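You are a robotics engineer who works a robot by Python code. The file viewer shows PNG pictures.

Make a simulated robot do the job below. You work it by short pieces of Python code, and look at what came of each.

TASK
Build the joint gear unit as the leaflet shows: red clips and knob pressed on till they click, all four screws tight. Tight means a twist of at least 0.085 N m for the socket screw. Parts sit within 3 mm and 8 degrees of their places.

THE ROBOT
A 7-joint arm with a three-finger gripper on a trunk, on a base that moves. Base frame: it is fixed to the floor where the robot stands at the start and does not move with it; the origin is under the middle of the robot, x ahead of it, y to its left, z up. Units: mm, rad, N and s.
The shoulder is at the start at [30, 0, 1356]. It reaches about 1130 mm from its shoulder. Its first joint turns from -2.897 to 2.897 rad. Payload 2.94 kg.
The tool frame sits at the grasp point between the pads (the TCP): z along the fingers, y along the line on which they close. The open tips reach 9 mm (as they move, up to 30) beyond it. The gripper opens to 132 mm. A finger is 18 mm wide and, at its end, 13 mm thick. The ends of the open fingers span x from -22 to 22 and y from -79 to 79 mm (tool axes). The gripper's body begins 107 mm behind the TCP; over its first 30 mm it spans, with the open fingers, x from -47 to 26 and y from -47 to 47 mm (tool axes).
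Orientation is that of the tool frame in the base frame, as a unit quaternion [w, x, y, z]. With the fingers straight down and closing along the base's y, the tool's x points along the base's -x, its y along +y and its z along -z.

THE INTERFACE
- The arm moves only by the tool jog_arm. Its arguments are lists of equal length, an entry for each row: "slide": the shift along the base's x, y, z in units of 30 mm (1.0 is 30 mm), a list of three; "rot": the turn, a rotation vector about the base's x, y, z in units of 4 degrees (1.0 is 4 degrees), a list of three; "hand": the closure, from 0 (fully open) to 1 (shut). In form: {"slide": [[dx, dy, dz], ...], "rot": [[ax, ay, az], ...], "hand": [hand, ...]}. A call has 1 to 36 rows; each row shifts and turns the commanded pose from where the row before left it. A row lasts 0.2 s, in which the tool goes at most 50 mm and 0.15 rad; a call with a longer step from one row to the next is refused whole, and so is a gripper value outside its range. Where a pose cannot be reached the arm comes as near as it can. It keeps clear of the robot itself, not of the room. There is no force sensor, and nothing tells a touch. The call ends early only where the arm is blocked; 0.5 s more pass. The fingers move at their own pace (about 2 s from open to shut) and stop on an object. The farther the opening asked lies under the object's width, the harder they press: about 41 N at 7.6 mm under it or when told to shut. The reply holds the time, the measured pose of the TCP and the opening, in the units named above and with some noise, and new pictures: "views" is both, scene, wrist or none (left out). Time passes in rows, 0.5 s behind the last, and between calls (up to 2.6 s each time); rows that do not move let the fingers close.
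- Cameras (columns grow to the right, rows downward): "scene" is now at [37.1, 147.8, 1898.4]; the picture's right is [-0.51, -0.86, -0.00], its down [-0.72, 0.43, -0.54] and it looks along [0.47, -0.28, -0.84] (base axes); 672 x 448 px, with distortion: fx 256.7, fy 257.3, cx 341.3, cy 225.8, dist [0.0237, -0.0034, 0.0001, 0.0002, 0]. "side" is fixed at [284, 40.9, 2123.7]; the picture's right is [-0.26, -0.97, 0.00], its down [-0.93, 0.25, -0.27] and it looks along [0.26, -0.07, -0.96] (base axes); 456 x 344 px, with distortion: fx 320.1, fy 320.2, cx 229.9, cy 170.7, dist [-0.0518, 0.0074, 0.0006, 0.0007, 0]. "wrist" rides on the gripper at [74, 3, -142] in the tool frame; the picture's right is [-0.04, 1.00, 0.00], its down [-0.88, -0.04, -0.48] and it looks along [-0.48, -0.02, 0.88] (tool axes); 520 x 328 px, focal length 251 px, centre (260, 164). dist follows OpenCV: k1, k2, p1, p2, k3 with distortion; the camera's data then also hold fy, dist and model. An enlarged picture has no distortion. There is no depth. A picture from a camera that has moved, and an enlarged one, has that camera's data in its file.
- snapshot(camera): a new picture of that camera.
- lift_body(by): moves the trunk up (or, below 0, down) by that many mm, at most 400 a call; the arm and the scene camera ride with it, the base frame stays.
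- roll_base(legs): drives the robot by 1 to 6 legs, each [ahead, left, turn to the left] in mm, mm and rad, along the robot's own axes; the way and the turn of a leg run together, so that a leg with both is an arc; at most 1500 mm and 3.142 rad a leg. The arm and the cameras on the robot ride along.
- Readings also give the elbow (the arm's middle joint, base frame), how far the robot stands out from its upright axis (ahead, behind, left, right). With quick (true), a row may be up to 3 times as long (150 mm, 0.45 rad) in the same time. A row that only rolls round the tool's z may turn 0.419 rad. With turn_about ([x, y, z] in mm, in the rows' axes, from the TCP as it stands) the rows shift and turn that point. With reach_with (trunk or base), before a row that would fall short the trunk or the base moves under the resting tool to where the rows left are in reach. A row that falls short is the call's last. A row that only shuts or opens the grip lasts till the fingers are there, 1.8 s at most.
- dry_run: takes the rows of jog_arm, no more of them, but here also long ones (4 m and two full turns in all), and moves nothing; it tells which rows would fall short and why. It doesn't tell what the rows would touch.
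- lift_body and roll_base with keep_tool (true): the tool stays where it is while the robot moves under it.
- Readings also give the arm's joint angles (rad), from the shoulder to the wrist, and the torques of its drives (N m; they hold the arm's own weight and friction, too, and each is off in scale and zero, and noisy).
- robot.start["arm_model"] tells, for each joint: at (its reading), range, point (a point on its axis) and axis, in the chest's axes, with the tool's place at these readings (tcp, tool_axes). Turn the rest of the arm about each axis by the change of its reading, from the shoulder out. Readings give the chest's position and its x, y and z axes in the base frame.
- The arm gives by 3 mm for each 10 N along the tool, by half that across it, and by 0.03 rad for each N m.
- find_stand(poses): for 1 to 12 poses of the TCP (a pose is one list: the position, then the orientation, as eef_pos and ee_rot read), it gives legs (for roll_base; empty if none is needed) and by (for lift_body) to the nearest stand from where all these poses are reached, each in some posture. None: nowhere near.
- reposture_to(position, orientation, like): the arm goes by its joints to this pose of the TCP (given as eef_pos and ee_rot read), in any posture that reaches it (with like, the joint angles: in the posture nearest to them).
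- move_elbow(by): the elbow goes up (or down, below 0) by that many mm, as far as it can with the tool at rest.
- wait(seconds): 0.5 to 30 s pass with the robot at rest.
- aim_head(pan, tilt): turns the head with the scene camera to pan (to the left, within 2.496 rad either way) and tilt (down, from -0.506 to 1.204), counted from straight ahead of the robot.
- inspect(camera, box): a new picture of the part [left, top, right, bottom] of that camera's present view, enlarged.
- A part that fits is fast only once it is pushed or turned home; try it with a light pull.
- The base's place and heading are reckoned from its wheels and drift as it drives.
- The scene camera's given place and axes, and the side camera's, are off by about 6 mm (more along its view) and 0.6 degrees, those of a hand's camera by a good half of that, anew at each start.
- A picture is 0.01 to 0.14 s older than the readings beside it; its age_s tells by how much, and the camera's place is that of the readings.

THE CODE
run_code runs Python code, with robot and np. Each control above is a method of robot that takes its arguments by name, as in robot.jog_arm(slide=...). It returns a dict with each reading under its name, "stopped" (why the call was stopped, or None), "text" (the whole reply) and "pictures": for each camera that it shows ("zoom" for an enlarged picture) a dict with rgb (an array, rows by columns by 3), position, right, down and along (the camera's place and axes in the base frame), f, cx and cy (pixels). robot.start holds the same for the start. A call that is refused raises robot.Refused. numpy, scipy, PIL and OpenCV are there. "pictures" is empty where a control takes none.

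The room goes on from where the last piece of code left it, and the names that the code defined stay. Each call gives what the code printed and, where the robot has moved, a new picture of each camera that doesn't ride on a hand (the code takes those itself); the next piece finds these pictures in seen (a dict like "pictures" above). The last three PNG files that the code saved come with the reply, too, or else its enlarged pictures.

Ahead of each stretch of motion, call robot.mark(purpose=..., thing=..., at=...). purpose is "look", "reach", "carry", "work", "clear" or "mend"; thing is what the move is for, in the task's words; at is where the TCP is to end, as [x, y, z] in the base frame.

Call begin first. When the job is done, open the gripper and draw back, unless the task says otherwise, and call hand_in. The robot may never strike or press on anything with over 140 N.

Request:
begin()

```text
The code runs in /workdir/runs/start0.
clock: 0.0
eef_pos: [246.6, -461.6, 1140.1]
ee_rot: [-0.001, 0.0, 1.0, 0.0]
grip_width: 132.3
joint angles: [1.133, 0.161, 0.597, 1.723, 0.0, 0.66, -1.133]
joint torques: [-0.29, -25.18, -22.17, -8.46, -0.05, 0.24, -0.25]
elbow: [124.5, -197.2, 1709.6]
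trunk travel left (down, up): [-419.0, 121.0]
robot x, y, heading: [-3.2, -1.8, -0.004]
stands out: [307.0, 270.0, 270.0, 550.0]
chest position: [3.2, -4.0, 1354.5]
chest axes: [[1.0, 0.0, -0.0021], [0.0, 1.0, 0.0025], [0.0021, -0.0025, 1.0]]
head pan, tilt: [-0.534, 0.991]
at 0 s; pictures: scene, side
```

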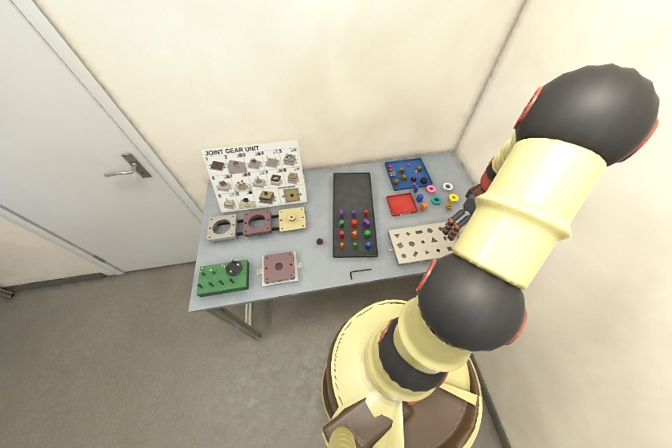

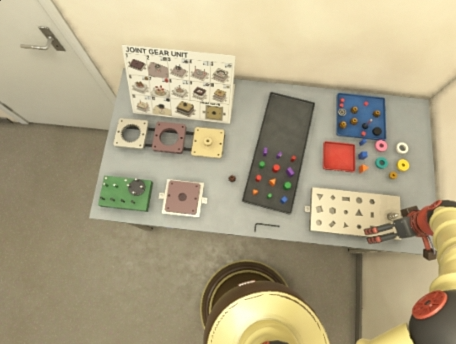

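```python
print(robot.start.keys())
print(robot.start['arm_model'])
r=robot.inspect(camera='scene',box=[195,135,315,215])
print(r['text'])
from PIL import Image
Image.fromarray(r['pictures']['zoom']['rgb']).save('a.png')
r=robot.inspect(camera='side',box=[118,40,242,130])
print(r['text'])
Image.fromarray(r['pictures']['zoom']['rgb']).save('b.png')
print({k:v for k,v in r['pictures']['zoom'].items() if k!='rgb'}, r['pictures']['zoom']['rgb'].shape)
```

```text
dict_keys(['stopped', 'text', 'clock', 'eef_pos', 'ee_rot', 'grip_width', 'joint angles', 'joint torques', 'elbow', 'trunk travel left (down, up)', 'robot x, y, heading', 'stands out', 'chest position', 'chest axes', 'head pan, tilt', 'pictures', 'arm_model'])
{'at': [1.13289, 0.16005, 0.59708, 1.72264, 0.00052, 0.65991, -1.13342], 'range': [[-2.86234, 2.86234], [-1.46608, 2.05949], [-0.45379, 1.65806], [0.03491, 2.56563], [-2.86234, 2.86234], [-2.00713, 2.00713], [-3.00197, 3.00197]], 'point': [[27.5, 3.0, -176.9], [27.1, 3.4, 1.1], [41.7, -28.3, 222.0], [119.4, -194.4, 356.5], [167.9, -297.9, 278.2], [241.5, -454.6, 57.3], [241.7, -454.9, -12.7]], 'axis': [[0.0021, -0.0025, -1.0], [0.9057, 0.424, 0.0009], [0.9057, 0.424, 0.0009], [0.9057, 0.424, 0.0009], [0.2622, -0.5586, -0.7869], [0.9058, 0.4236, 0.0012], [0.0032, -0.0041, -1.0]], 'slides': [False, False, False, False, False, False, False], 'tcp': [242.4, -455.7, -210.7], 'tool_axes': [[-1.0, 0.0, -0.0032], [0.0, 1.0, -0.0041], [0.0032, -0.0041, -1.0]]}
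5.62 times; it has an f, cx and cy of its own
3.62 times; it has an f, cx and cy of its own
{'position': array([ 284. ,   40.9, 2123.7]), 'right': array([-0.2552, -0.9669,  0.    ]), 'down': array([-0.9302,  0.2455, -0.2729]), 'along': array([ 0.2639, -0.0696, -0.962 ]), 'f': 1159.3, 'cx': 411.8, 'cy': 487.6, 'age_s': 0.025} (347, 456, 3)
at 0 s; pictures: a.png, b.png
```

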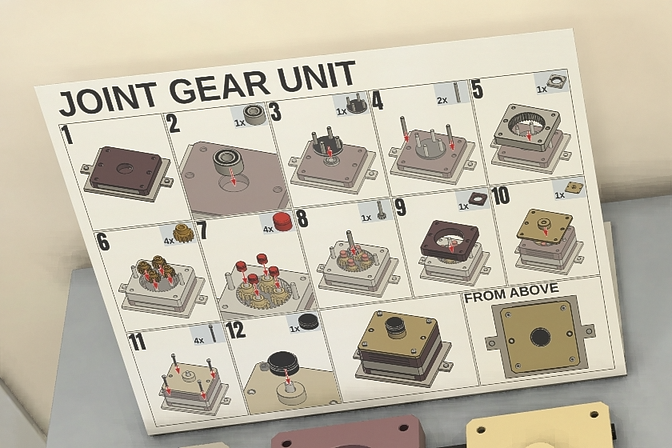

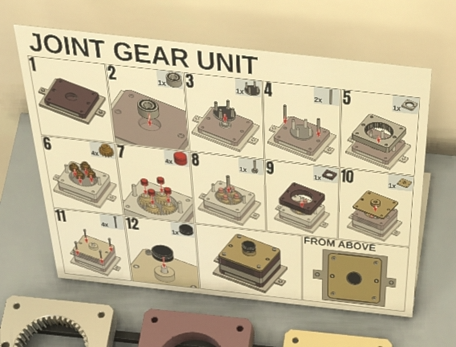

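```python
import cv2
def zoom(cam,box,name=None,scale=1):
    r=robot.inspect(camera=cam,box=box)
    p=r['pictures']['zoom']
    if name:
        im=Image.fromarray(p['rgb'])
        if scale!=1: im=im.resize((int(im.width*scale),int(im.height*scale)),Image.BICUBIC)
        im.save(name)
    return p
zoom('scene',[203,148,263,188],'a.png',1.7)
zoom('scene',[248,143,308,183],'b.png',1.7)
zoom('scene',[208,175,268,215],'c.png',1.7)
```

```text
at 0 s; pictures: a.png, b.png, c.png
```

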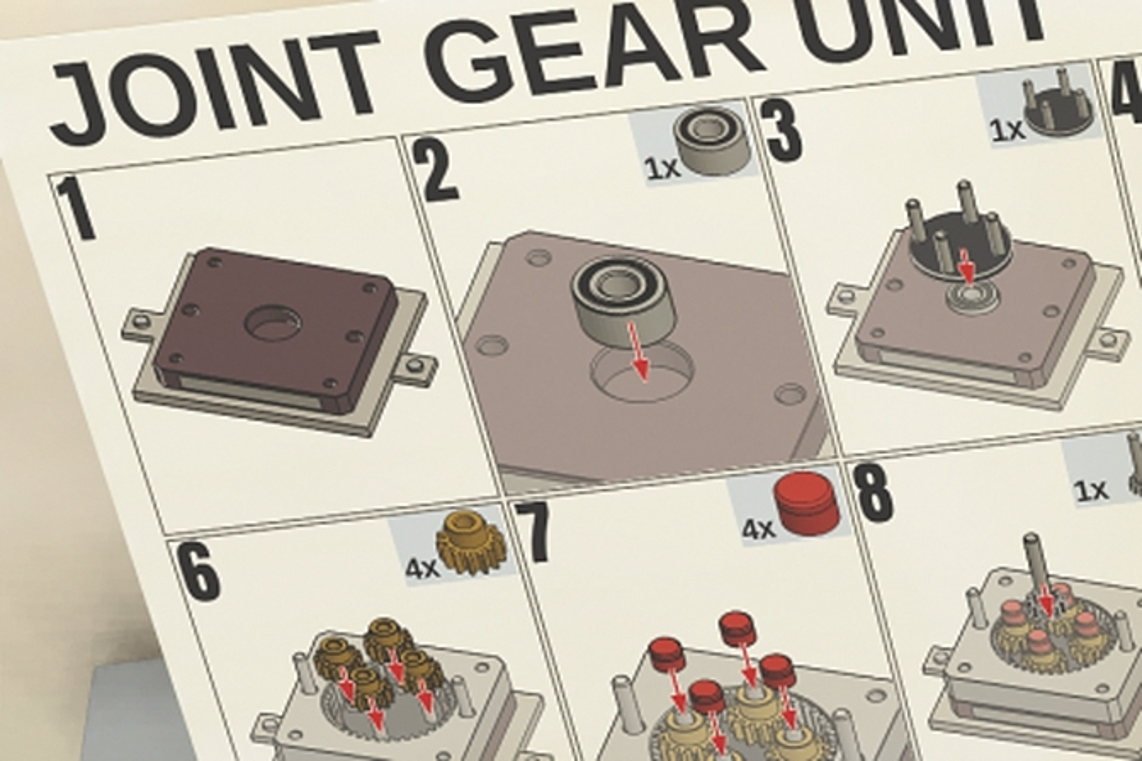

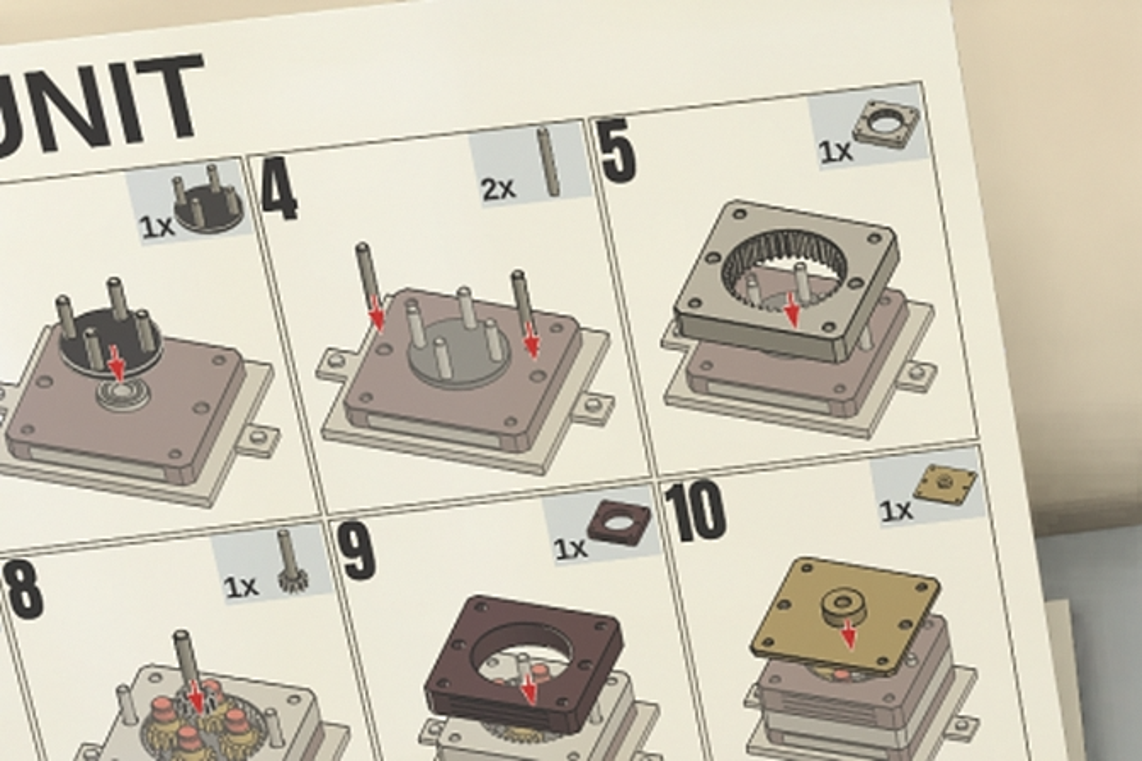

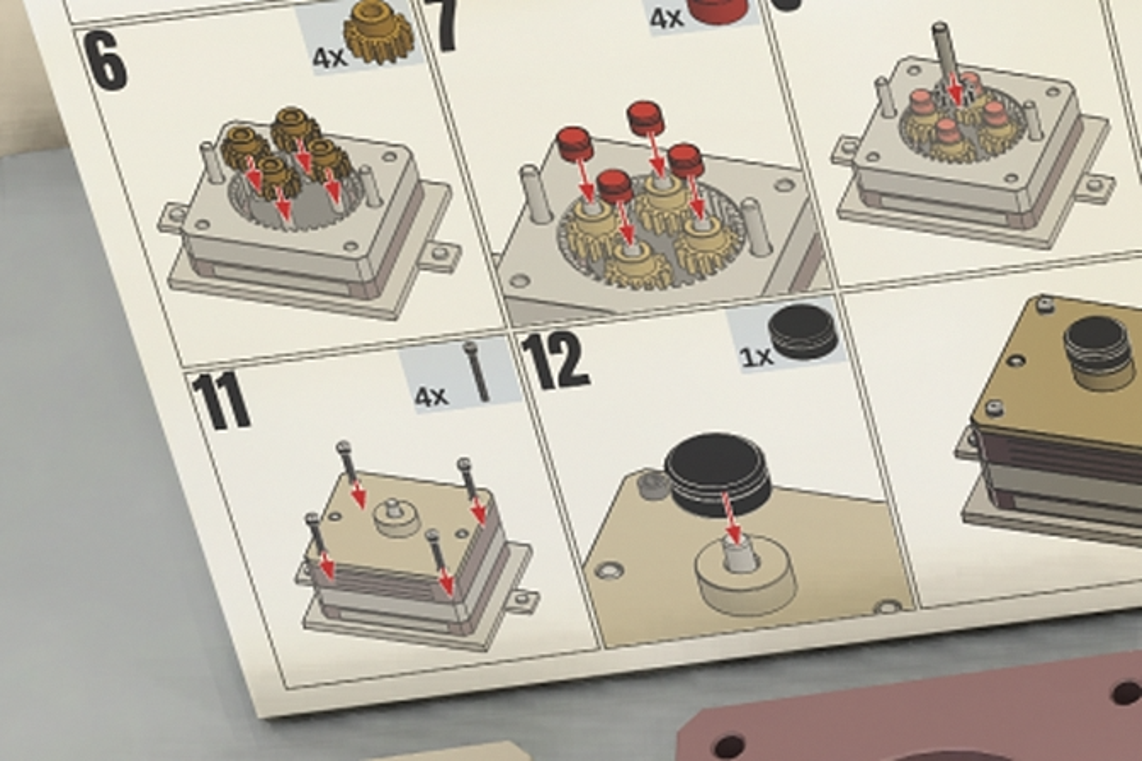

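```python
zoom('scene',[190,200,330,300],'a.png',1.7)
zoom('scene',[375,150,475,220],'b.png',1.7)
zoom('scene',[315,165,465,285],'c.png',1.7)
```

```text
at 0 s; pictures: a.png, b.png, c.png
```

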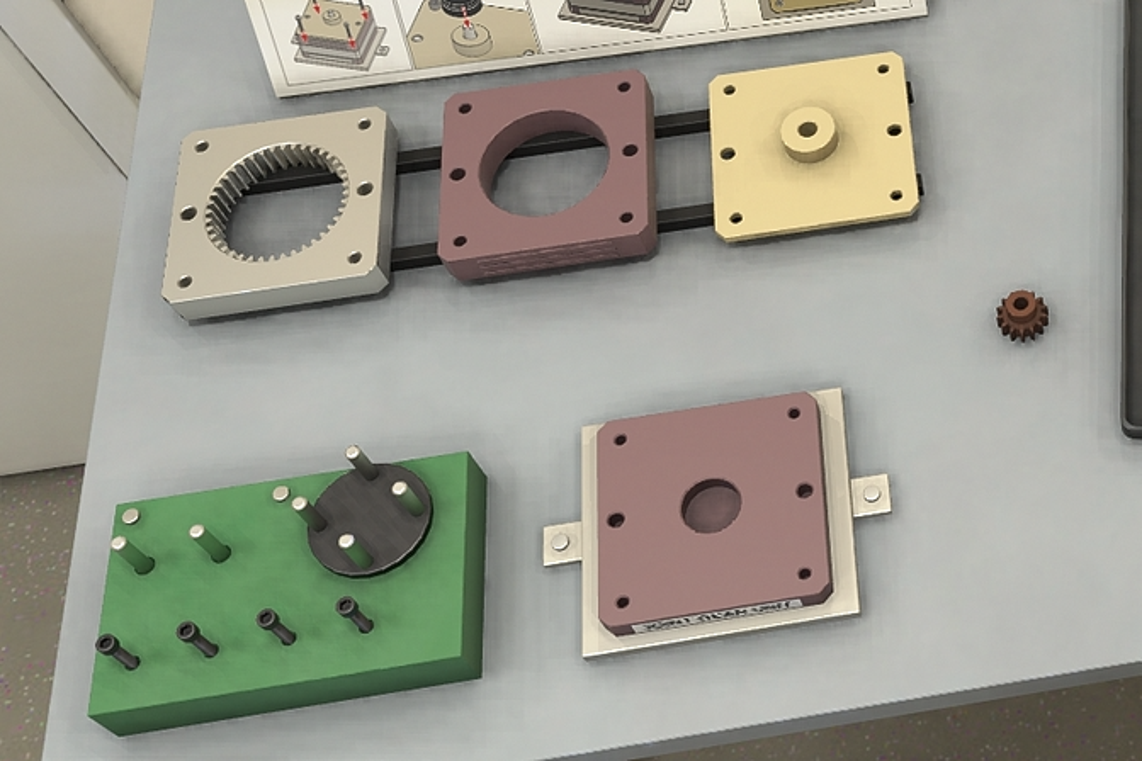

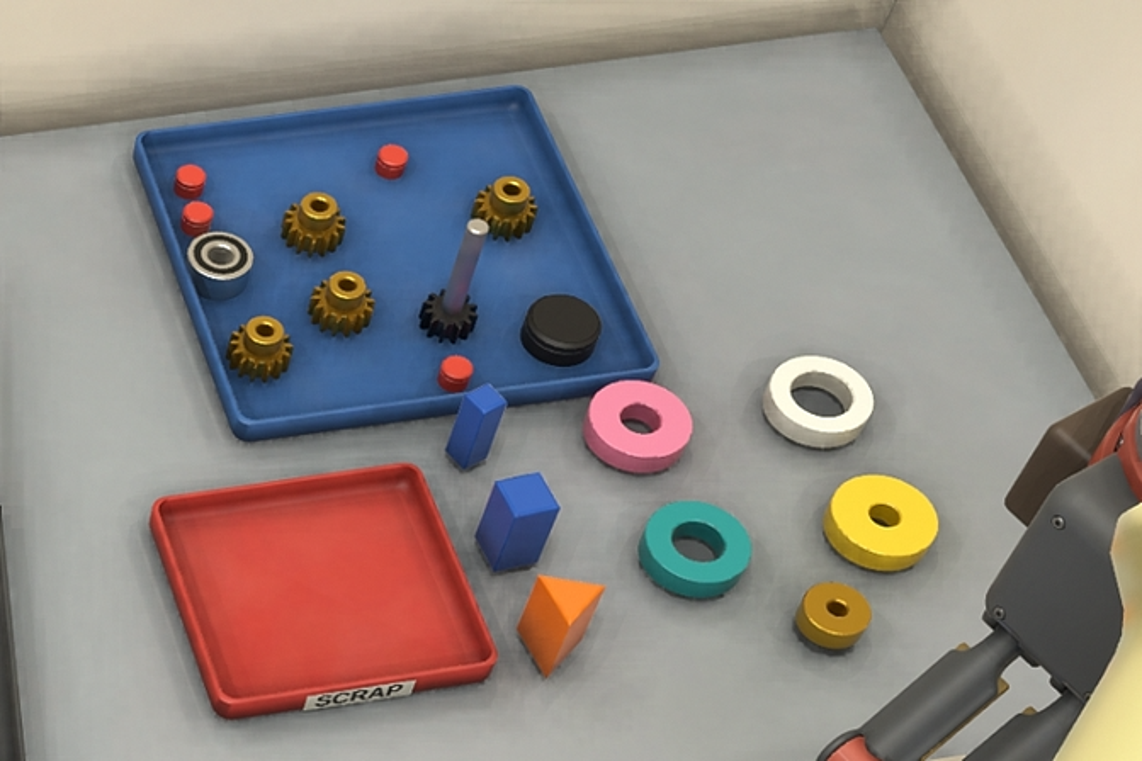

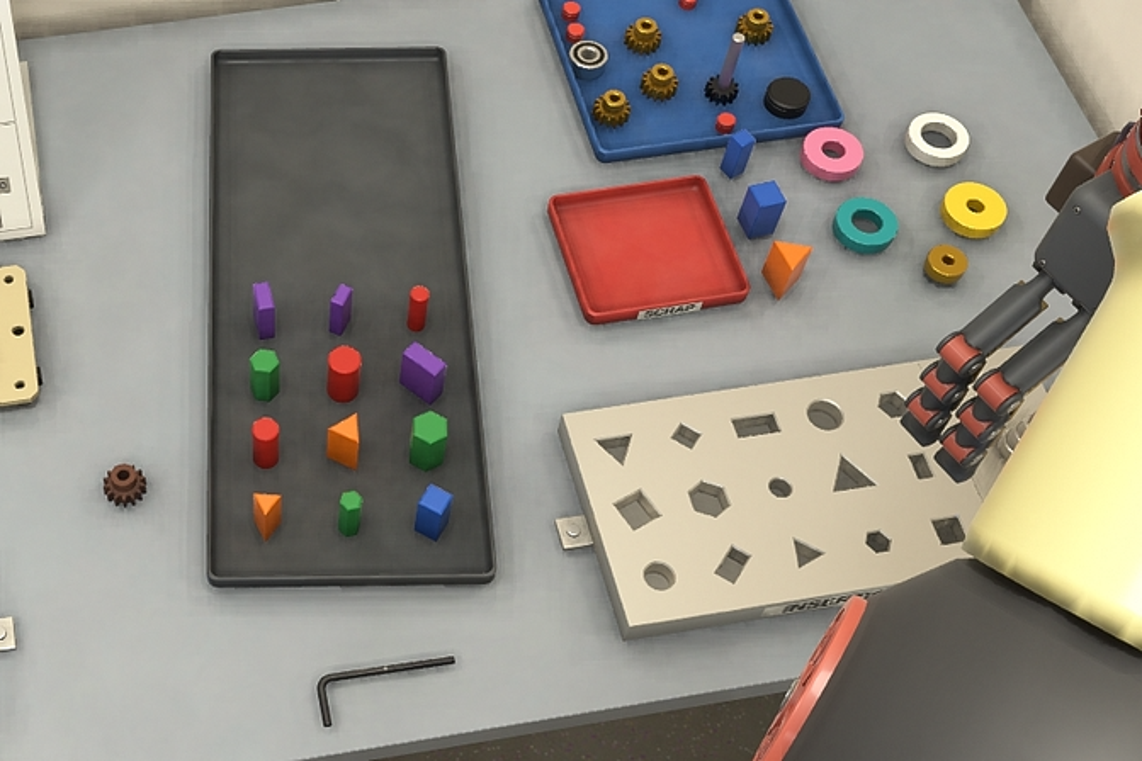

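```python
zoom('side',[90,160,166,217],'a.png',2.4)
zoom('side',[150,165,226,222],'b.png',2.4)
zoom('side',[322,85,398,142],'c.png',2.4)
```

```text
at 0 s; pictures: a.png, b.png, c.png
```

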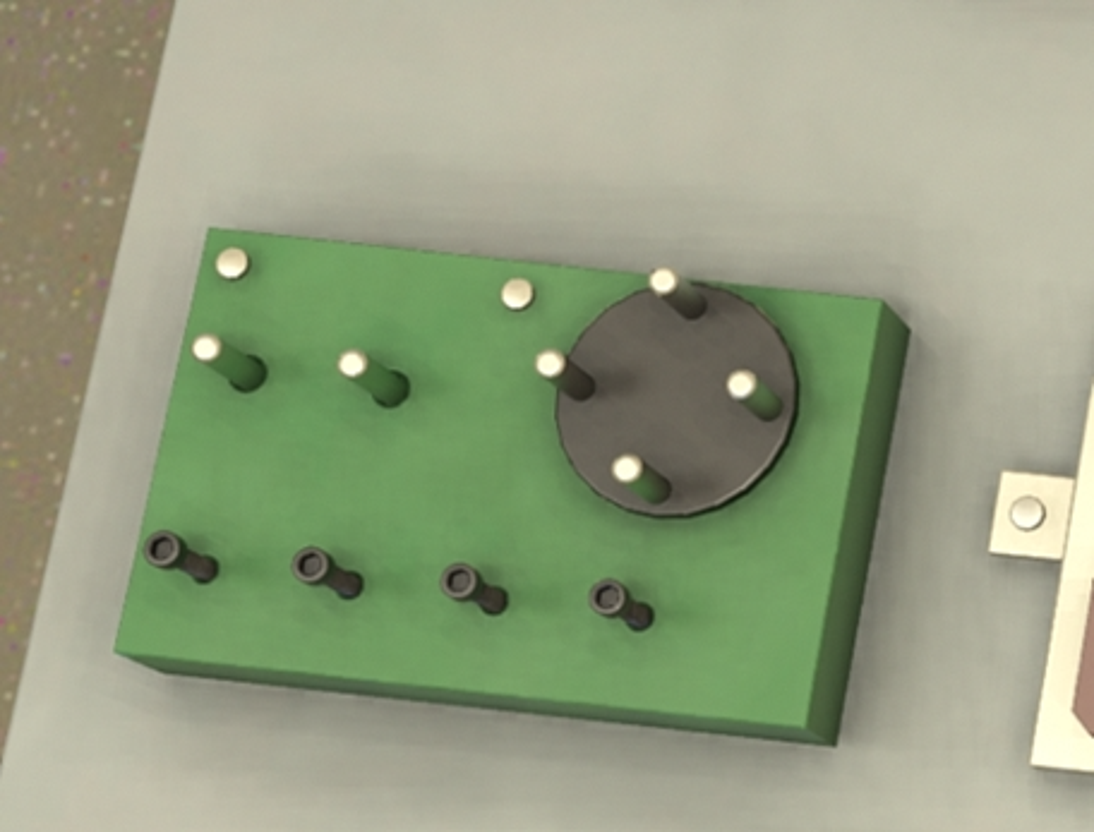

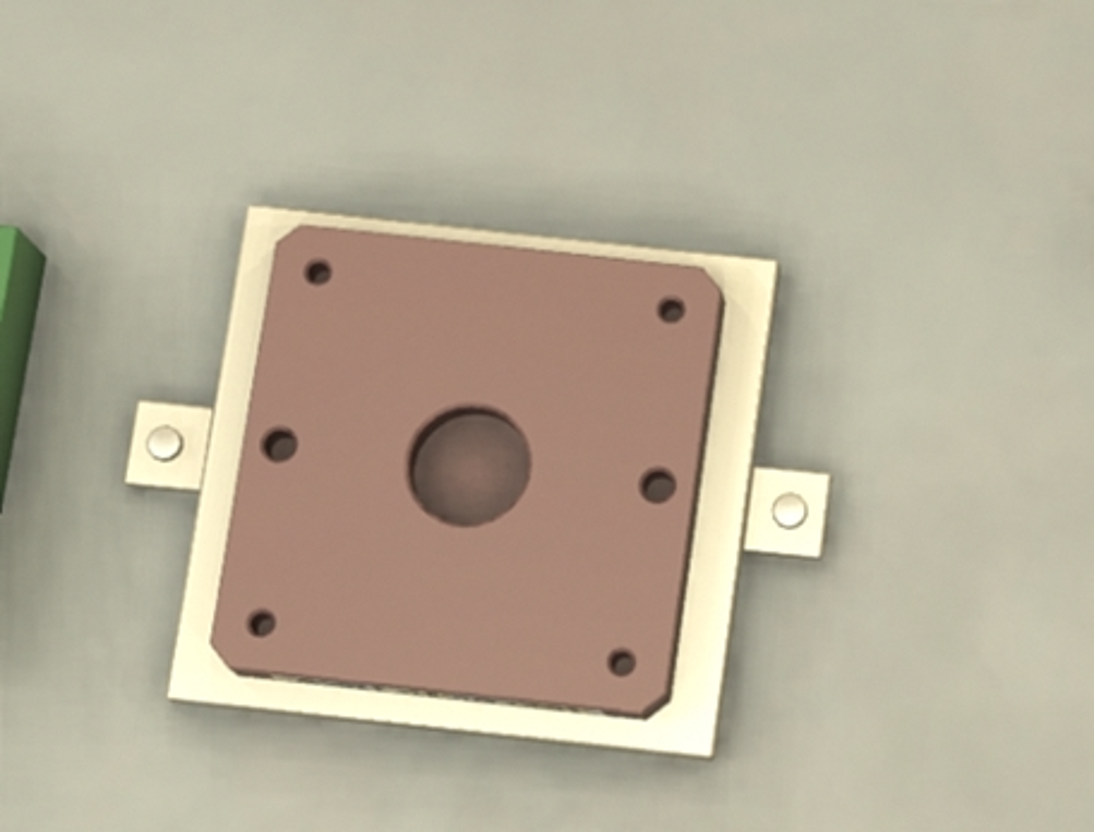

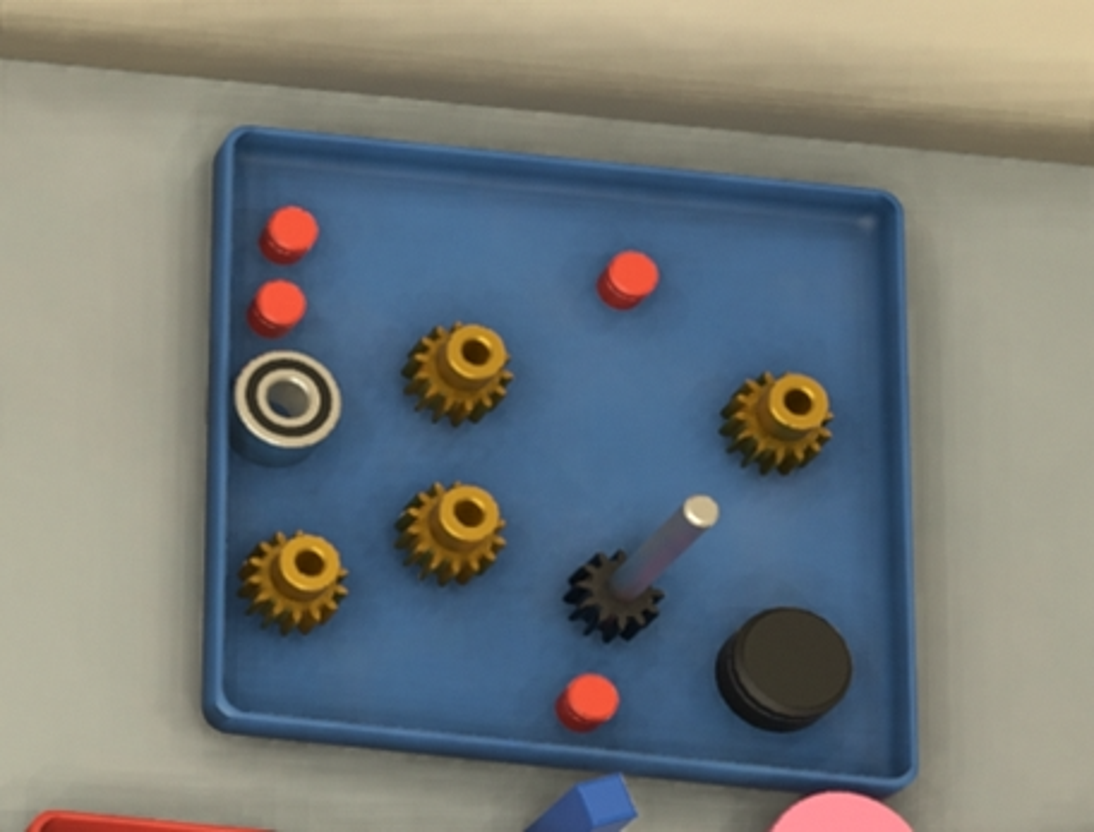

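```python
zoom('scene',[250,172,310,212],'a.png',1.7)
r=robot.snapshot(camera='wrist'); print(r['text']); p=r['pictures']['wrist']; print({k:v for k,v in p.items() if k!='rgb'})
Image.fromarray(p['rgb']).resize((1040,656),Image.BICUBIC).save('b.png')
zoom('side',[240,195,316,252],'c.png',2.4)
for c in ['scene','side']: print({k:v for k,v in robot.start['pictures'][c].items() if k!='rgb'})
```

```text
taken
{'position': array([ 172.5, -458.3, 1281. ]), 'right': array([4.360e-02, 9.991e-01, 7.000e-04]), 'down': array([ 0.8798, -0.0388,  0.4738]), 'along': array([ 0.4734, -0.02  , -0.8806]), 'f': 250.7, 'cx': 260.0, 'cy': 164.0, 'age_s': 0.025}
{'position': array([  37.1,  147.8, 1898.4]), 'right': array([-0.5094, -0.8605, -0.0011]), 'down': array([-0.7215,  0.4278, -0.5444]), 'along': array([ 0.4689, -0.2766, -0.8388]), 'f': 256.7, 'cx': 341.3, 'cy': 225.8, 'fy': 257.3, 'dist': array([ 0.0237, -0.0034,  0.0001,  0.0002,  0.    ]), 'model': 'radial', 'age_s': 0.045}
{'position': array([ 284. ,   40.9, 2123.7]), 'right': array([-0.2552, -0.9669,  0.    ]), 'down': array([-0.9302,  0.2455, -0.2729]), 'along': array([ 0.2639, -0.0696, -0.962 ]), 'f': 320.1, 'cx': 229.9, 'cy': 170.7, 'fy': 320.2, 'dist': array([-0.0518,  0.0074,  0.0006,  0.0007,  0.    ]), 'model': 'radial', 'age_s': 0.025}
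at 0 s; pictures: a.png, b.png, c.png
```

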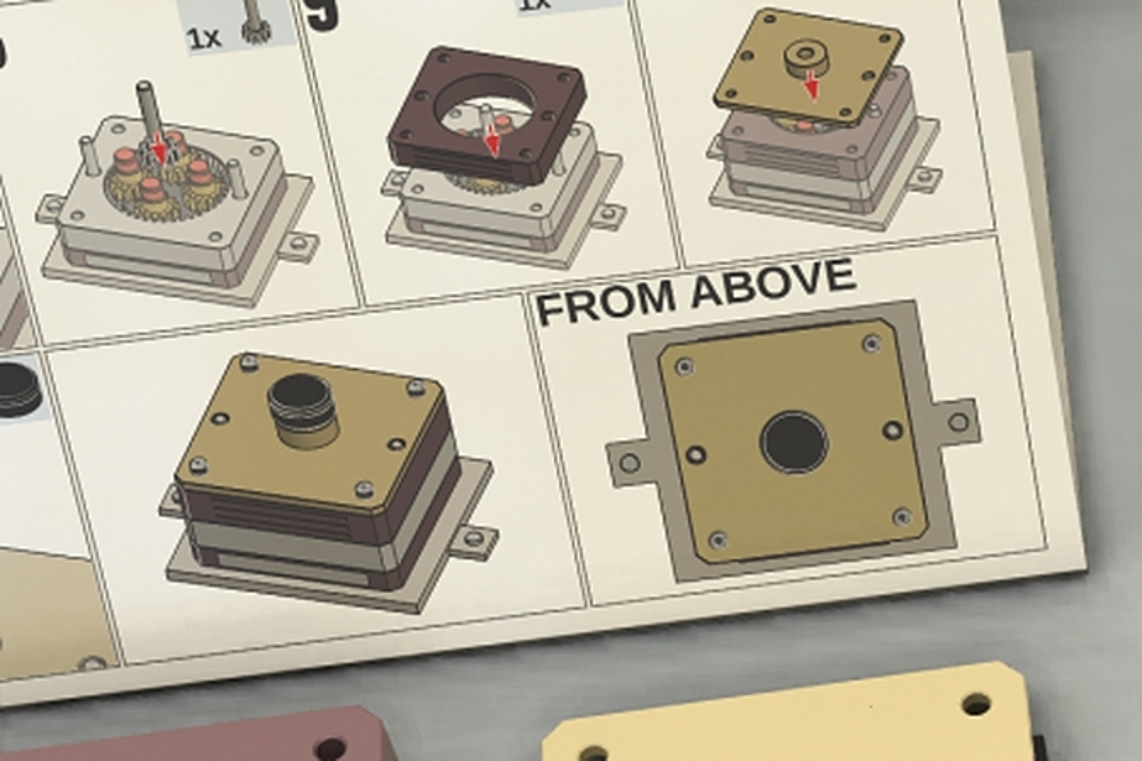

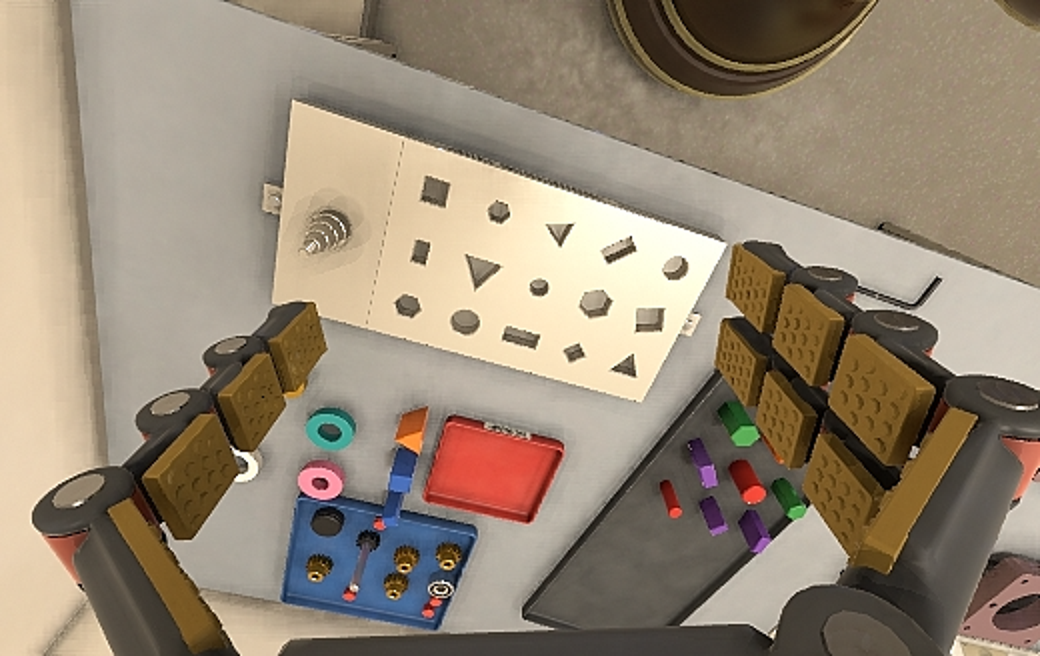

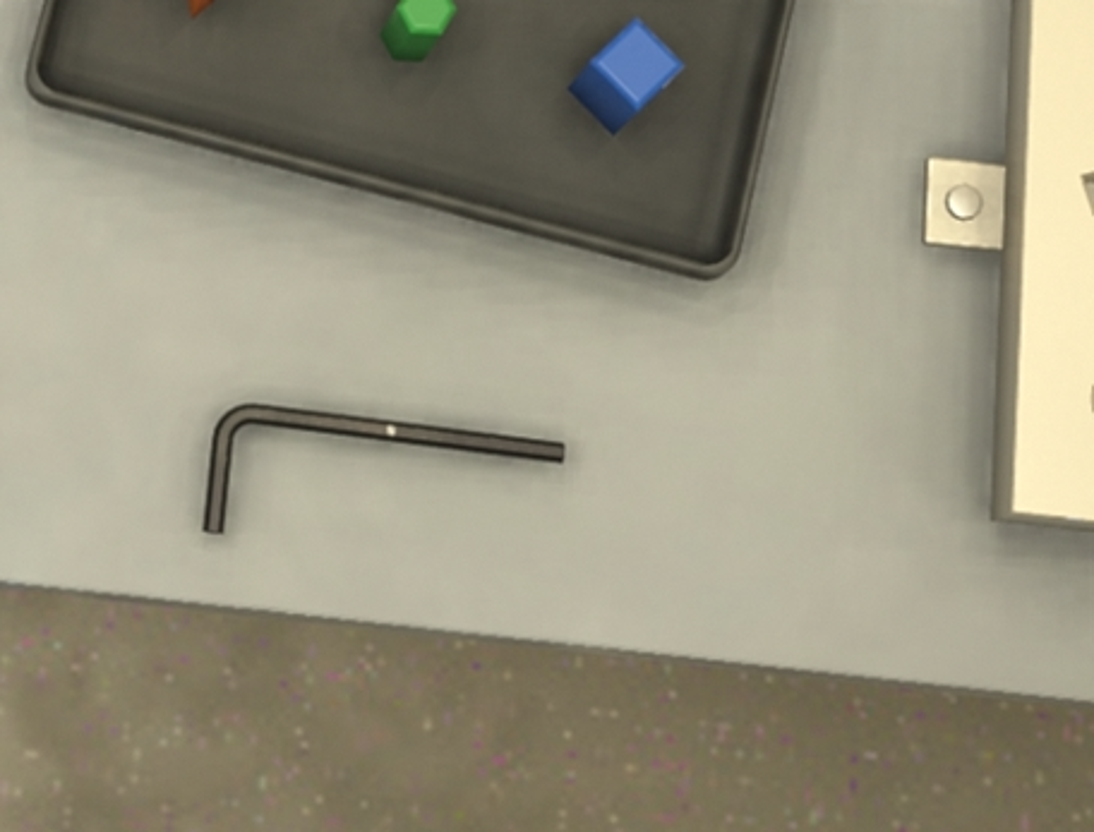

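```python
from scipy.spatial.transform import Rotation as Rot
from scipy.optimize import least_squares
np.set_printoptions(precision=2,suppress=True,linewidth=160)
for i in range(6):
    r=robot.snapshot(camera='wrist'); p=r['pictures']['wrist']
    print(r.keys() if i==0 else '', p['position'],p['along'].round(4).tolist())
r=robot.wait(seconds=0.5)
print(r['text'])
r=robot.wait(seconds=0.5)
print(r['text'])
import inspect as I
print([m for m in dir(robot) if not m.startswith('_')])
```

```text
dict_keys(['stopped', 'text', 'taken', 'pictures']) [ 172.5 -458.3 1281. ] [0.4734, -0.02, -0.8806]
 [ 172.5 -458.3 1281. ] [0.4734, -0.02, -0.8806]
 [ 172.5 -458.3 1281. ] [0.4734, -0.02, -0.8806]
 [ 172.5 -458.3 1281. ] [0.4734, -0.02, -0.8806]
 [ 172.5 -458.3 1281. ] [0.4734, -0.02, -0.8806]
 [ 172.5 -458.3 1281. ] [0.4734, -0.02, -0.8806]
clock: 0.5
eef_pos: [245.9, -461.5, 1139.6]
ee_rot: [-0.001, 0.0, 1.0, 0.0]
grip_width: 132.3
joint angles: [1.134, 0.161, 0.597, 1.723, 0.0, 0.661, -1.134]
joint torques: [-1.67, -25.44, -22.45, -9.45, -0.01, 0.22, -0.22]
elbow: [124.5, -197.2, 1709.6]
trunk travel left (down, up): [-419.0, 121.0]
robot x, y, heading: [-3.2, -1.8, -0.004]
stands out: [307.0, 270.0, 270.0, 550.0]
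chest position: [3.2, -4.0, 1354.5]
chest axes: [[1.0, 0.0, -0.0021], [0.0, 1.0, 0.0025], [0.0021, -0.0025, 1.0]]
head pan, tilt: [-0.534, 0.991]
clock: 1.0
eef_pos: [246.1, -461.5, 1139.7]
ee_rot: [-0.001, 0.0, 1.0, 0.0]
grip_width: 132.3
joint angles: [1.134, 0.161, 0.597, 1.723, 0.0, 0.661, -1.134]
joint torques: [-0.93, -25.78, -22.04, -8.63, -0.01, 0.18, -0.36]
elbow: [124.5, -197.2, 1709.6]
trunk travel left (down, up): [-419.0, 121.0]
robot x, y, heading: [-3.2, -1.8, -0.004]
stands out: [307.0, 270.0, 270.0, 550.0]
chest position: [3.2, -4.0, 1354.5]
chest axes: [[1.0, 0.0, -0.0021], [0.0, 1.0, 0.0025], [0.0021, -0.0025, 1.0]]
head pan, tilt: [-0.534, 0.991]
['Refused', 'start']
at 1 s; pictures: scene, side
```

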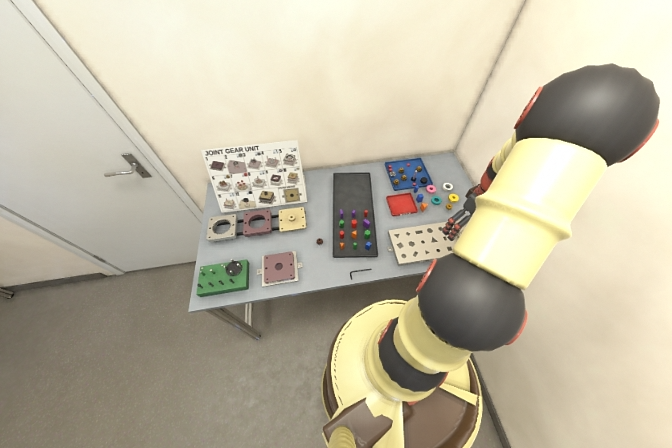

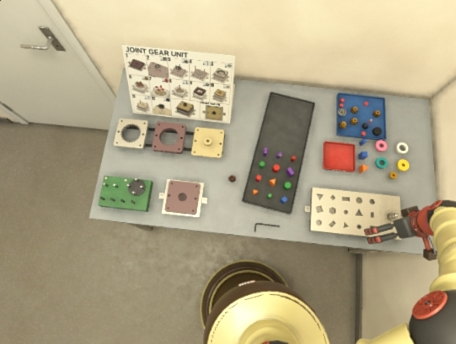

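```python
r=robot.snapshot(camera='wrist'); p=r['pictures']['wrist']; print(p['position'],p['along'].round(4).tolist(),p['right'].round(4).tolist())
def ray(p,u,v):
    if 'dist' in p and p['dist'] is not None and np.any(p['dist']):
        K=np.array([[p['f'],0,p['cx']],[0,p.get('fy',p['f']),p['cy']],[0,0,1]])
        x,y=cv2.undistortPoints(np.array([[[u,v]]],float),K,np.array(p['dist'],float))[0,0]
    else:
        x,y=(u-p['cx'])/p['f'],(v-p['cy'])/p.get('fy',p['f'])
    d=np.array(p['right'])*x+np.array(p['down'])*y+np.array(p['along'])
    return np.array(p['position'],float),d/np.linalg.norm(d)
def proj(p,X):
    X=np.atleast_2d(X)-p['position']
    z=X@p['along']; x=X@p['right']/z; y=X@p['down']/z
    if 'dist' in p and p['dist'] is not None and np.any(p['dist']):
        k1,k2,p1,p2,k3=p['dist']; r2=x*x+y*y; s=1+k1*r2+k2*r2**2+k3*r2**3
        x,y=x*s+2*p1*x*y+p2*(r2+2*x*x), y*s+p1*(r2+2*y*y)+2*p2*x*y
    return np.stack([x*p['f']+p['cx'],y*p.get('fy',p['f'])+p['cy']],1)
def onz(p,u,v,z):
    o,d=ray(p,u,v); return o+d*(z-o[2])/d[2]
def tri(obs):
    A=np.zeros((3,3));b=np.zeros(3);R=[]
    for p,u,v in obs:
        o,d=ray(p,u,v);M=np.eye(3)-np.outer(d,d);A+=M;b+=M@o;R.append((o,M))
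    X=np.linalg.solve(A,b)
    return X,np.array([np.linalg.norm(M@(X-o)) for o,M in R])
S1=zoom('scene',[190,200,330,300]); S2=zoom('scene',[375,150,475,220]); S3=zoom('scene',[315,165,465,285])
D1=zoom('side',[90,160,166,217]);D2=zoom('side',[150,165,226,222]);D3=zoom('side',[322,85,398,142]);D4=zoom('side',[240,195,316,252])
W0=robot.snapshot(camera='wrist')['pictures']['wrist']
def T(a,b,name):
    X,e=tri([(a[0],a[1]/1.7,a[2]/1.7),(b[0],b[1]/2.4,b[2]/2.4)]); print(name,X,e); return X
T((S1,620,440),(D2,317,272),'h1');T((S1,794,413),(D2,671,309),'h2');T((S1,804,573),(D2,621,662),'h3');T((S1,622,602),(D2,261,623),'h4')
T((S1,616,520),(D2,279,444),'d1');T((S1,805,490),(D2,657,485),'d2');T((S1,711,506),(D2,469,465),'c')
T((S1,583,657),(D2,169,697),'fix corner')
T((S1,120,543),(D1,206,348),'pin1 top');T((S1,197,531),(D1,352,363),'pin2 top');T((S1,106,644),(D1,162,548),'screw1');T((S1,347,606),(D1,608,597),'screw4')
T((S1,89,715),(D1,115,651),'green corner');T((S1,352,452),(D1,663,281),'carrier pin');T((S1,481,677),(D1,837,745),'green bottom corner')
T((S2,219,255),(D3,288,398),'bearing');T((S2,477,228),(D3,701,511),'sun top');T((S2,561,318),(D3,792,660),'knob');T((S2,318,205),(D3,476,353),'gear')
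T((S3,453,660),(D4,564,452),'key long end');T((S3,327,724),(D4,213,532),'key short end')
```

```text
[ 172.1 -458.6 1281.3] [0.4725, -0.0191, -0.8811] [0.0436, 0.9991, 0.0017]
h1 [629.62 182.48 883.86] [6.29 6.29]
h2 [593.5   89.91 886.17] [6.2 6.2]
h3 [501.65 125.49 885.63] [6.04 6.04]
h4 [537.61 217.72 883.63] [6.1 6.1]
d1 [584.99 202.8  882.86] [6.26 6.26]
d2 [546.23 104.7  886.51] [6.34 6.34]
c [565.85 153.72 882.82] [6.13 6.13]
fix corner [527.91 249.03 865.01] [6.12 6.12]
pin1 top [685.4  433.53 923.24] [6.66 6.66]
pin2 top [670.89 395.9  923.82] [6.36 6.36]
screw1 [634.59 454.8  919.7 ] [6.39 6.39]
screw4 [589.59 340.12 922.63] [6.36 6.36]
green corner [617.81 481.42 890.53] [6.68 6.68]
carrier pin [669.85 308.91 930.24] [6.04 6.04]
green bottom corner [547.55 301.44 860.67] [6.18 6.18]
bearing [ 745.69 -579.32  898.52] [6.93 6.93]
sun top [ 662.66 -656.3   948.84] [6.99 6.99]
knob [ 625.71 -691.23  903.31] [7.06 7.06]
gear [ 741.75 -634.65  907.48] [7.05 7.05]
key long end [ 358.87 -183.65  871.07] [6.06 6.06]
key short end [362.6  -85.68 874.05] [6.13 6.13]
at 1 s; pictures: 030_zoom.png, 031_zoom.png, 032_zoom.png
```

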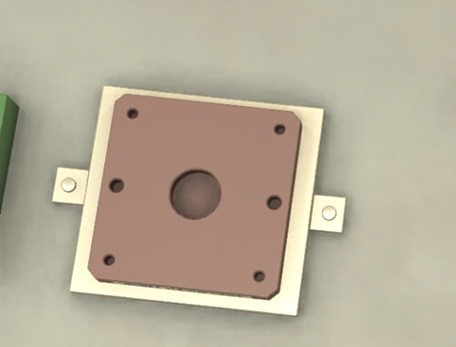

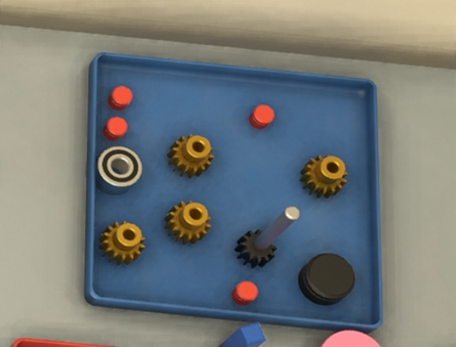

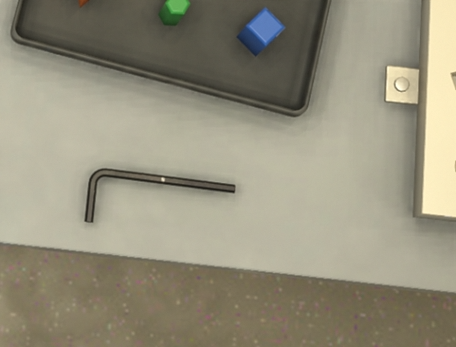

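```python
zoom('side',[150,200,400,344],'a.png',2)
zoom('scene',[260,250,560,448],'b.png',1.5)
P1=zoom('side',[105,105,235,170],'c.png',2.4)
def qdown(yaw):  # yaw of the tool about base z; 0 = start orientation
    R=Rot.from_euler('z',yaw,degrees=True)*Rot.from_matrix(np.diag([-1,1,-1.]))
    x,y,z,w=R.as_quat(); return [w,x,y,z]
pts=[[635,455,900],[566,154,890],[795,-570,880],[745,-720,880],[626,-691,880],[830,400,890]]
print(robot.find_stand(poses=[p+qdown(-20) for p in pts])['text'])
print(robot.find_stand(poses=[p+qdown(-20) for p in pts[1:5]])['text'])
```

```text
legs: [[225.0, -150.0, 0.0]]
by: 0.0
legs: [[150.0, -375.0, 0.0], [0.0, 0.0, -0.262]]
by: 0.0
at 1 s; pictures: scene, side, a.png, b.png, c.png
```

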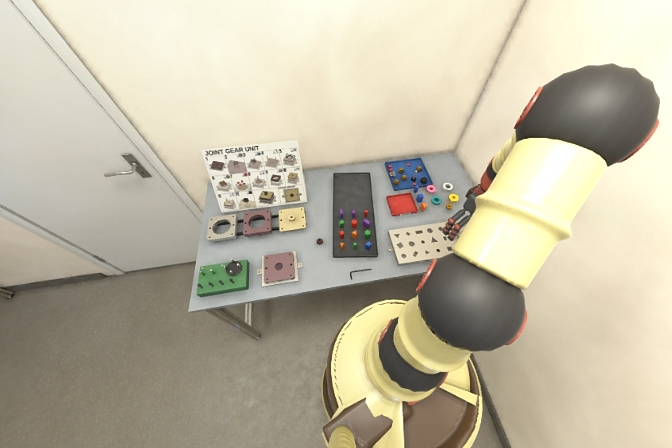

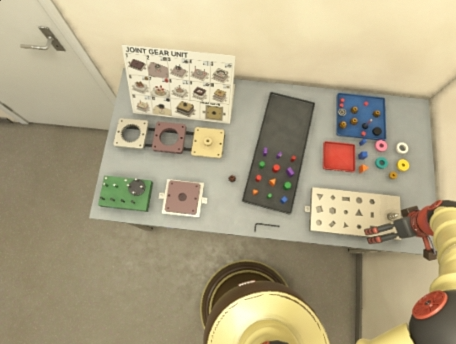

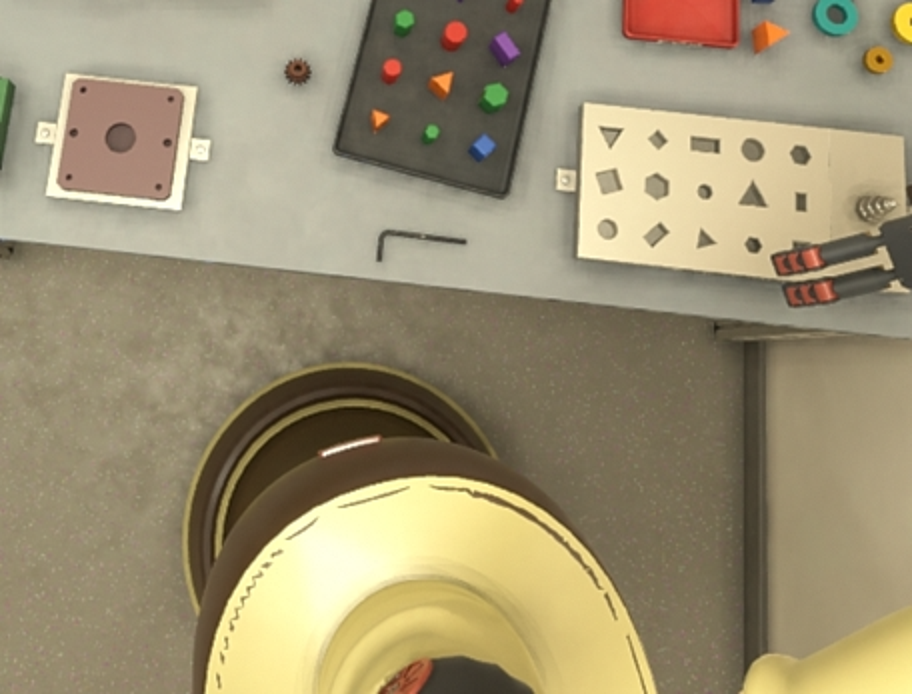

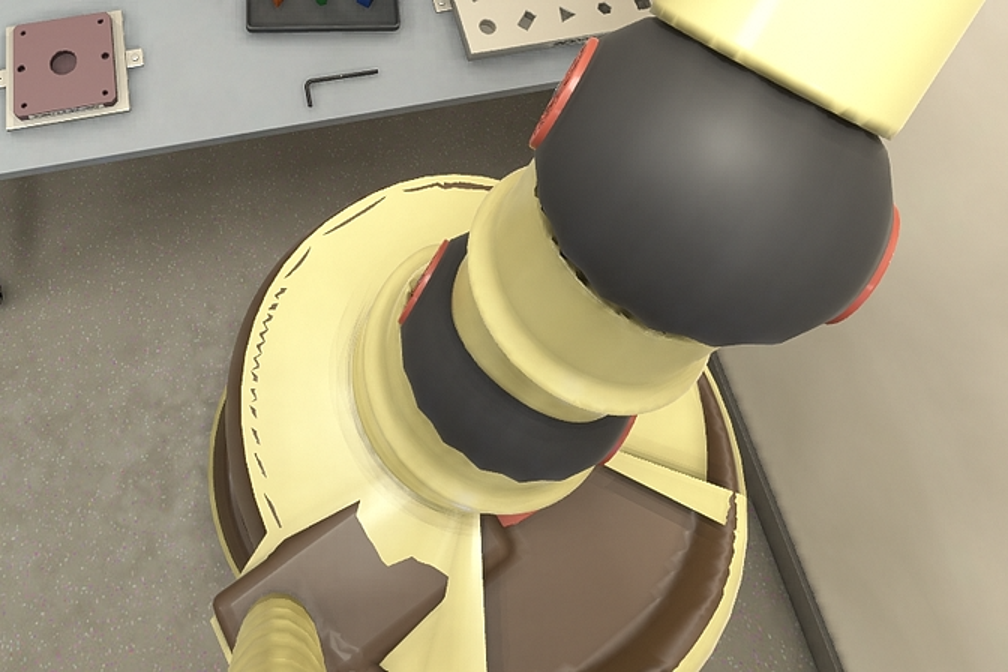

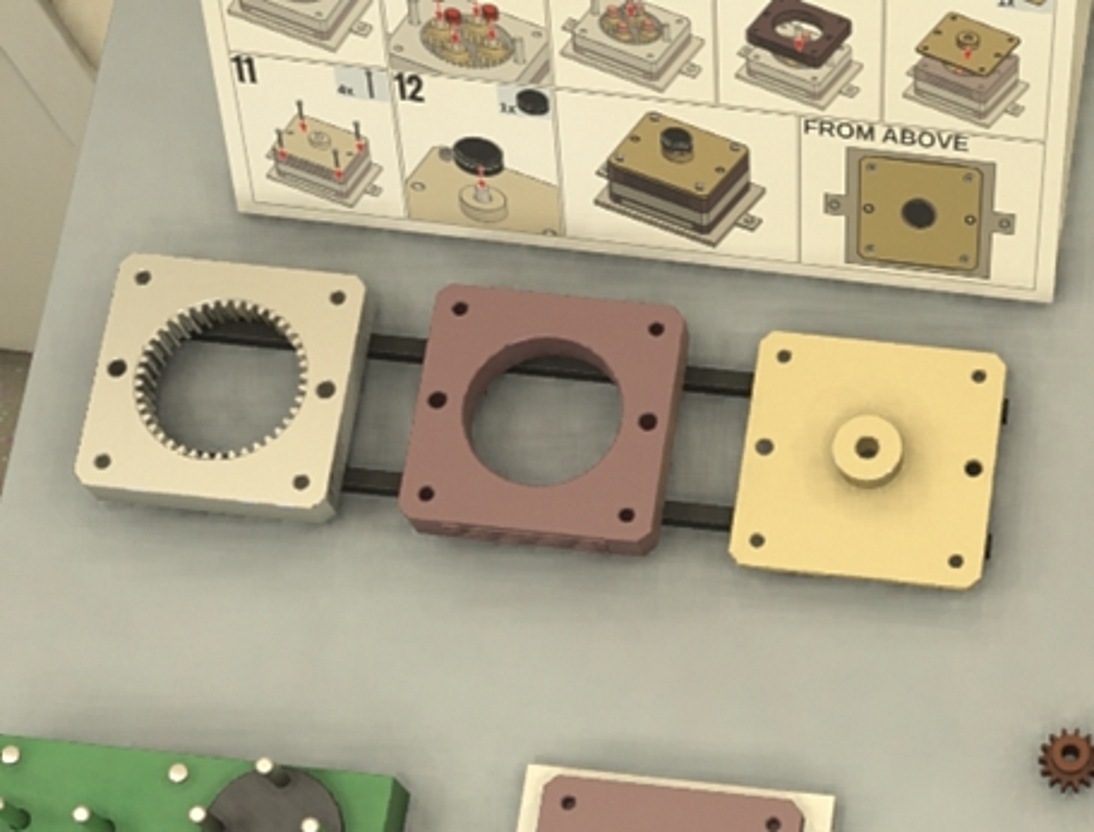

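```python
A=zoom('side',[150,200,400,344]);B=zoom('scene',[260,250,560,448])
def axd(p,u,v):
    o,d=ray(p,u,v); t=-(o[:2]@d[:2])/(d[:2]@d[:2]); X=o+t*d; return X,np.linalg.norm(X[:2])
for u,v in [(197,640),(230,540),(300,470),(400,437),(500,460),(600,560),(650,680),(330,366),(185,540)]:
    o,d=ray(A,u/2,v/2); print('side',u,v,[ (z,round(np.linalg.norm(onz(A,u/2,v/2,z)[:2]))) for z in (0,100,200,700,800,900,1000,1100,1200)])
for u,v in [(228,400),(260,300),(330,215),(430,175),(240,520),(740,500)]:
    print('scene',u,v,[ (z,round(np.linalg.norm(onz(B,u/1.5,v/1.5,z)[:2]))) for z in (0,100,200,700,800,900,1000,1100,1200)])
print('table edge',[onz(A,u/2,v/2,860).round() for u,v in [(20,243),(450,287),(900,335)]])
print('wall foot',[onz(A,u/2,v/2,0).round() for u,v in [(745,350),(750,640)]])
sc=robot.start['pictures']['scene']; sd=robot.start['pictures']['side']
print('table corners',[onz(sd,u,v,860).round() for u,v in [(89,217),(124,68),(430,98)]])
def T2(a,b,name):
    X,e=tri([(a[0],a[1]/1.7,a[2]/1.7),(b[0],b[1]/2.4,b[2]/2.4)]); print(name,X,e); return X
for n,a,b in [('ring',[(201,146),(364,124),(354,258),(184,281),(188,213),(365,189)],[(142,277),(337,297),(301,482),(102,461),(117,368),(325,389)]),
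  ('spacer',[(465,108),(623,87),(626,217),(460,241),(457,174),(630,150)],[(460,308),(656,328),(626,515),(426,494),(437,400),(647,421)]),
  ('cover',[(729,90),(883,69),(896,195),(736,218),(727,154),(894,130),(807,129)],[(784,356),(979,376),(956,561),(757,540),(764,446),(973,468),(867,447)])]:
    for i in range(len(a)): T2((S1,*a[i]),(P1,*b[i]),n)
```

```text
side 197 640 [(0, 323), (100, 305), (200, 289), (700, 220), (800, 210), (900, 202), (1000, 197), (1100, 194), (1200, 194)]
side 230 540 [(0, 216), (100, 211), (200, 206), (700, 195), (800, 196), (900, 198), (1000, 201), (1100, 205), (1200, 210)]
side 300 470 [(0, 131), (100, 137), (200, 144), (700, 179), (800, 186), (900, 193), (1000, 201), (1100, 208), (1200, 216)]
side 400 437 [(0, 167), (100, 168), (200, 169), (700, 185), (800, 190), (900, 196), (1000, 202), (1100, 208), (1200, 214)]
side 500 460 [(0, 278), (100, 266), (200, 253), (700, 209), (800, 204), (900, 201), (1000, 199), (1100, 200), (1200, 202)]
side 600 560 [(0, 424), (100, 397), (200, 371), (700, 250), (800, 229), (900, 211), (1000, 195), (1100, 182), (1200, 173)]
side 650 680 [(0, 546), (100, 510), (200, 474), (700, 301), (800, 268), (900, 237), (1000, 207), (1100, 180), (1200, 157)]
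side 330 366 [(0, 269), (100, 269), (200, 270), (700, 273), (800, 274), (900, 274), (1000, 275), (1100, 276), (1200, 277)]
side 185 540 [(0, 294), (100, 284), (200, 276), (700, 244), (800, 240), (900, 238), (1000, 236), (1100, 236), (1200, 236)]
scene 228 400 [(0, 261), (100, 253), (200, 246), (700, 211), (800, 204), (900, 198), (1000, 192), (1100, 186), (1200, 181)]
scene 260 300 [(0, 335), (100, 319), (200, 304), (700, 233), (800, 220), (900, 208), (1000, 196), (1100, 186), (1200, 176)]
scene 330 215 [(0, 452), (100, 427), (200, 401), (700, 279), (800, 256), (900, 233), (1000, 212), (1100, 192), (1200, 173)]
scene 430 175 [(0, 569), (100, 535), (200, 500), (700, 329), (800, 296), (900, 263), (1000, 232), (1100, 201), (1200, 172)]
scene 240 520 [(0, 229), (100, 225), (200, 221), (700, 201), (800, 196), (900, 192), (1000, 188), (1100, 184), (1200, 180)]
scene 740 500 [(0, 697), (100, 653), (200, 609), (700, 388), (800, 344), (900, 300), (1000, 257), (1100, 213), (1200, 170)]
table edge [array([486., 294., 860.]), array([ 321., -149.,  860.]), array([ 149., -602.,  860.])]
wall foot [array([ 103., -759.,    0.]), array([-342., -597.,    0.])]
table corners [array([589., 542., 860.]), array([1227.,  293.,  860.]), array([  730., -1006.,   860.])]
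ring [947.13 331.38 892.99] [6.52 6.52]
ring [910.76 238.73 894.09] [6.49 6.49]
ring [819.12 274.47 892.51] [6.23 6.23]
ring [854.8  366.7  892.96] [6.44 6.44]
ring [901.74 351.63 892.89] [6.4 6.4]
ring [864.24 253.7  892.57] [6.64 6.64]
spacer [887.41 180.06 897.55] [6.48 6.48]
spacer [851.91  88.38 897.68] [6.11 6.11]
spacer [758.83 123.47 898.88] [6.35 6.35]
spacer [795.63 215.7  896.12] [6.43 6.43]
spacer [842.24 200.89 897.2 ] [6.32 6.32]
spacer [804.48 103.02 897.82] [6.46 6.46]
cover [827.63  30.07 882.33] [6.33 6.33]
cover [791.47 -61.73 883.71] [6.35 6.35]
cover [699.8  -26.49 883.88] [6.21 6.21]
cover [736.24  65.16 881.56] [6.41 6.41]
cover [784.17  50.72 879.93] [6.34 6.34]
cover [744.68 -46.74 883.75] [6.4 6.4]
cover [764.04   1.87 896.49] [6.2 6.2]
at 1 s; pictures: 040_zoom.png, 041_zoom.png
```

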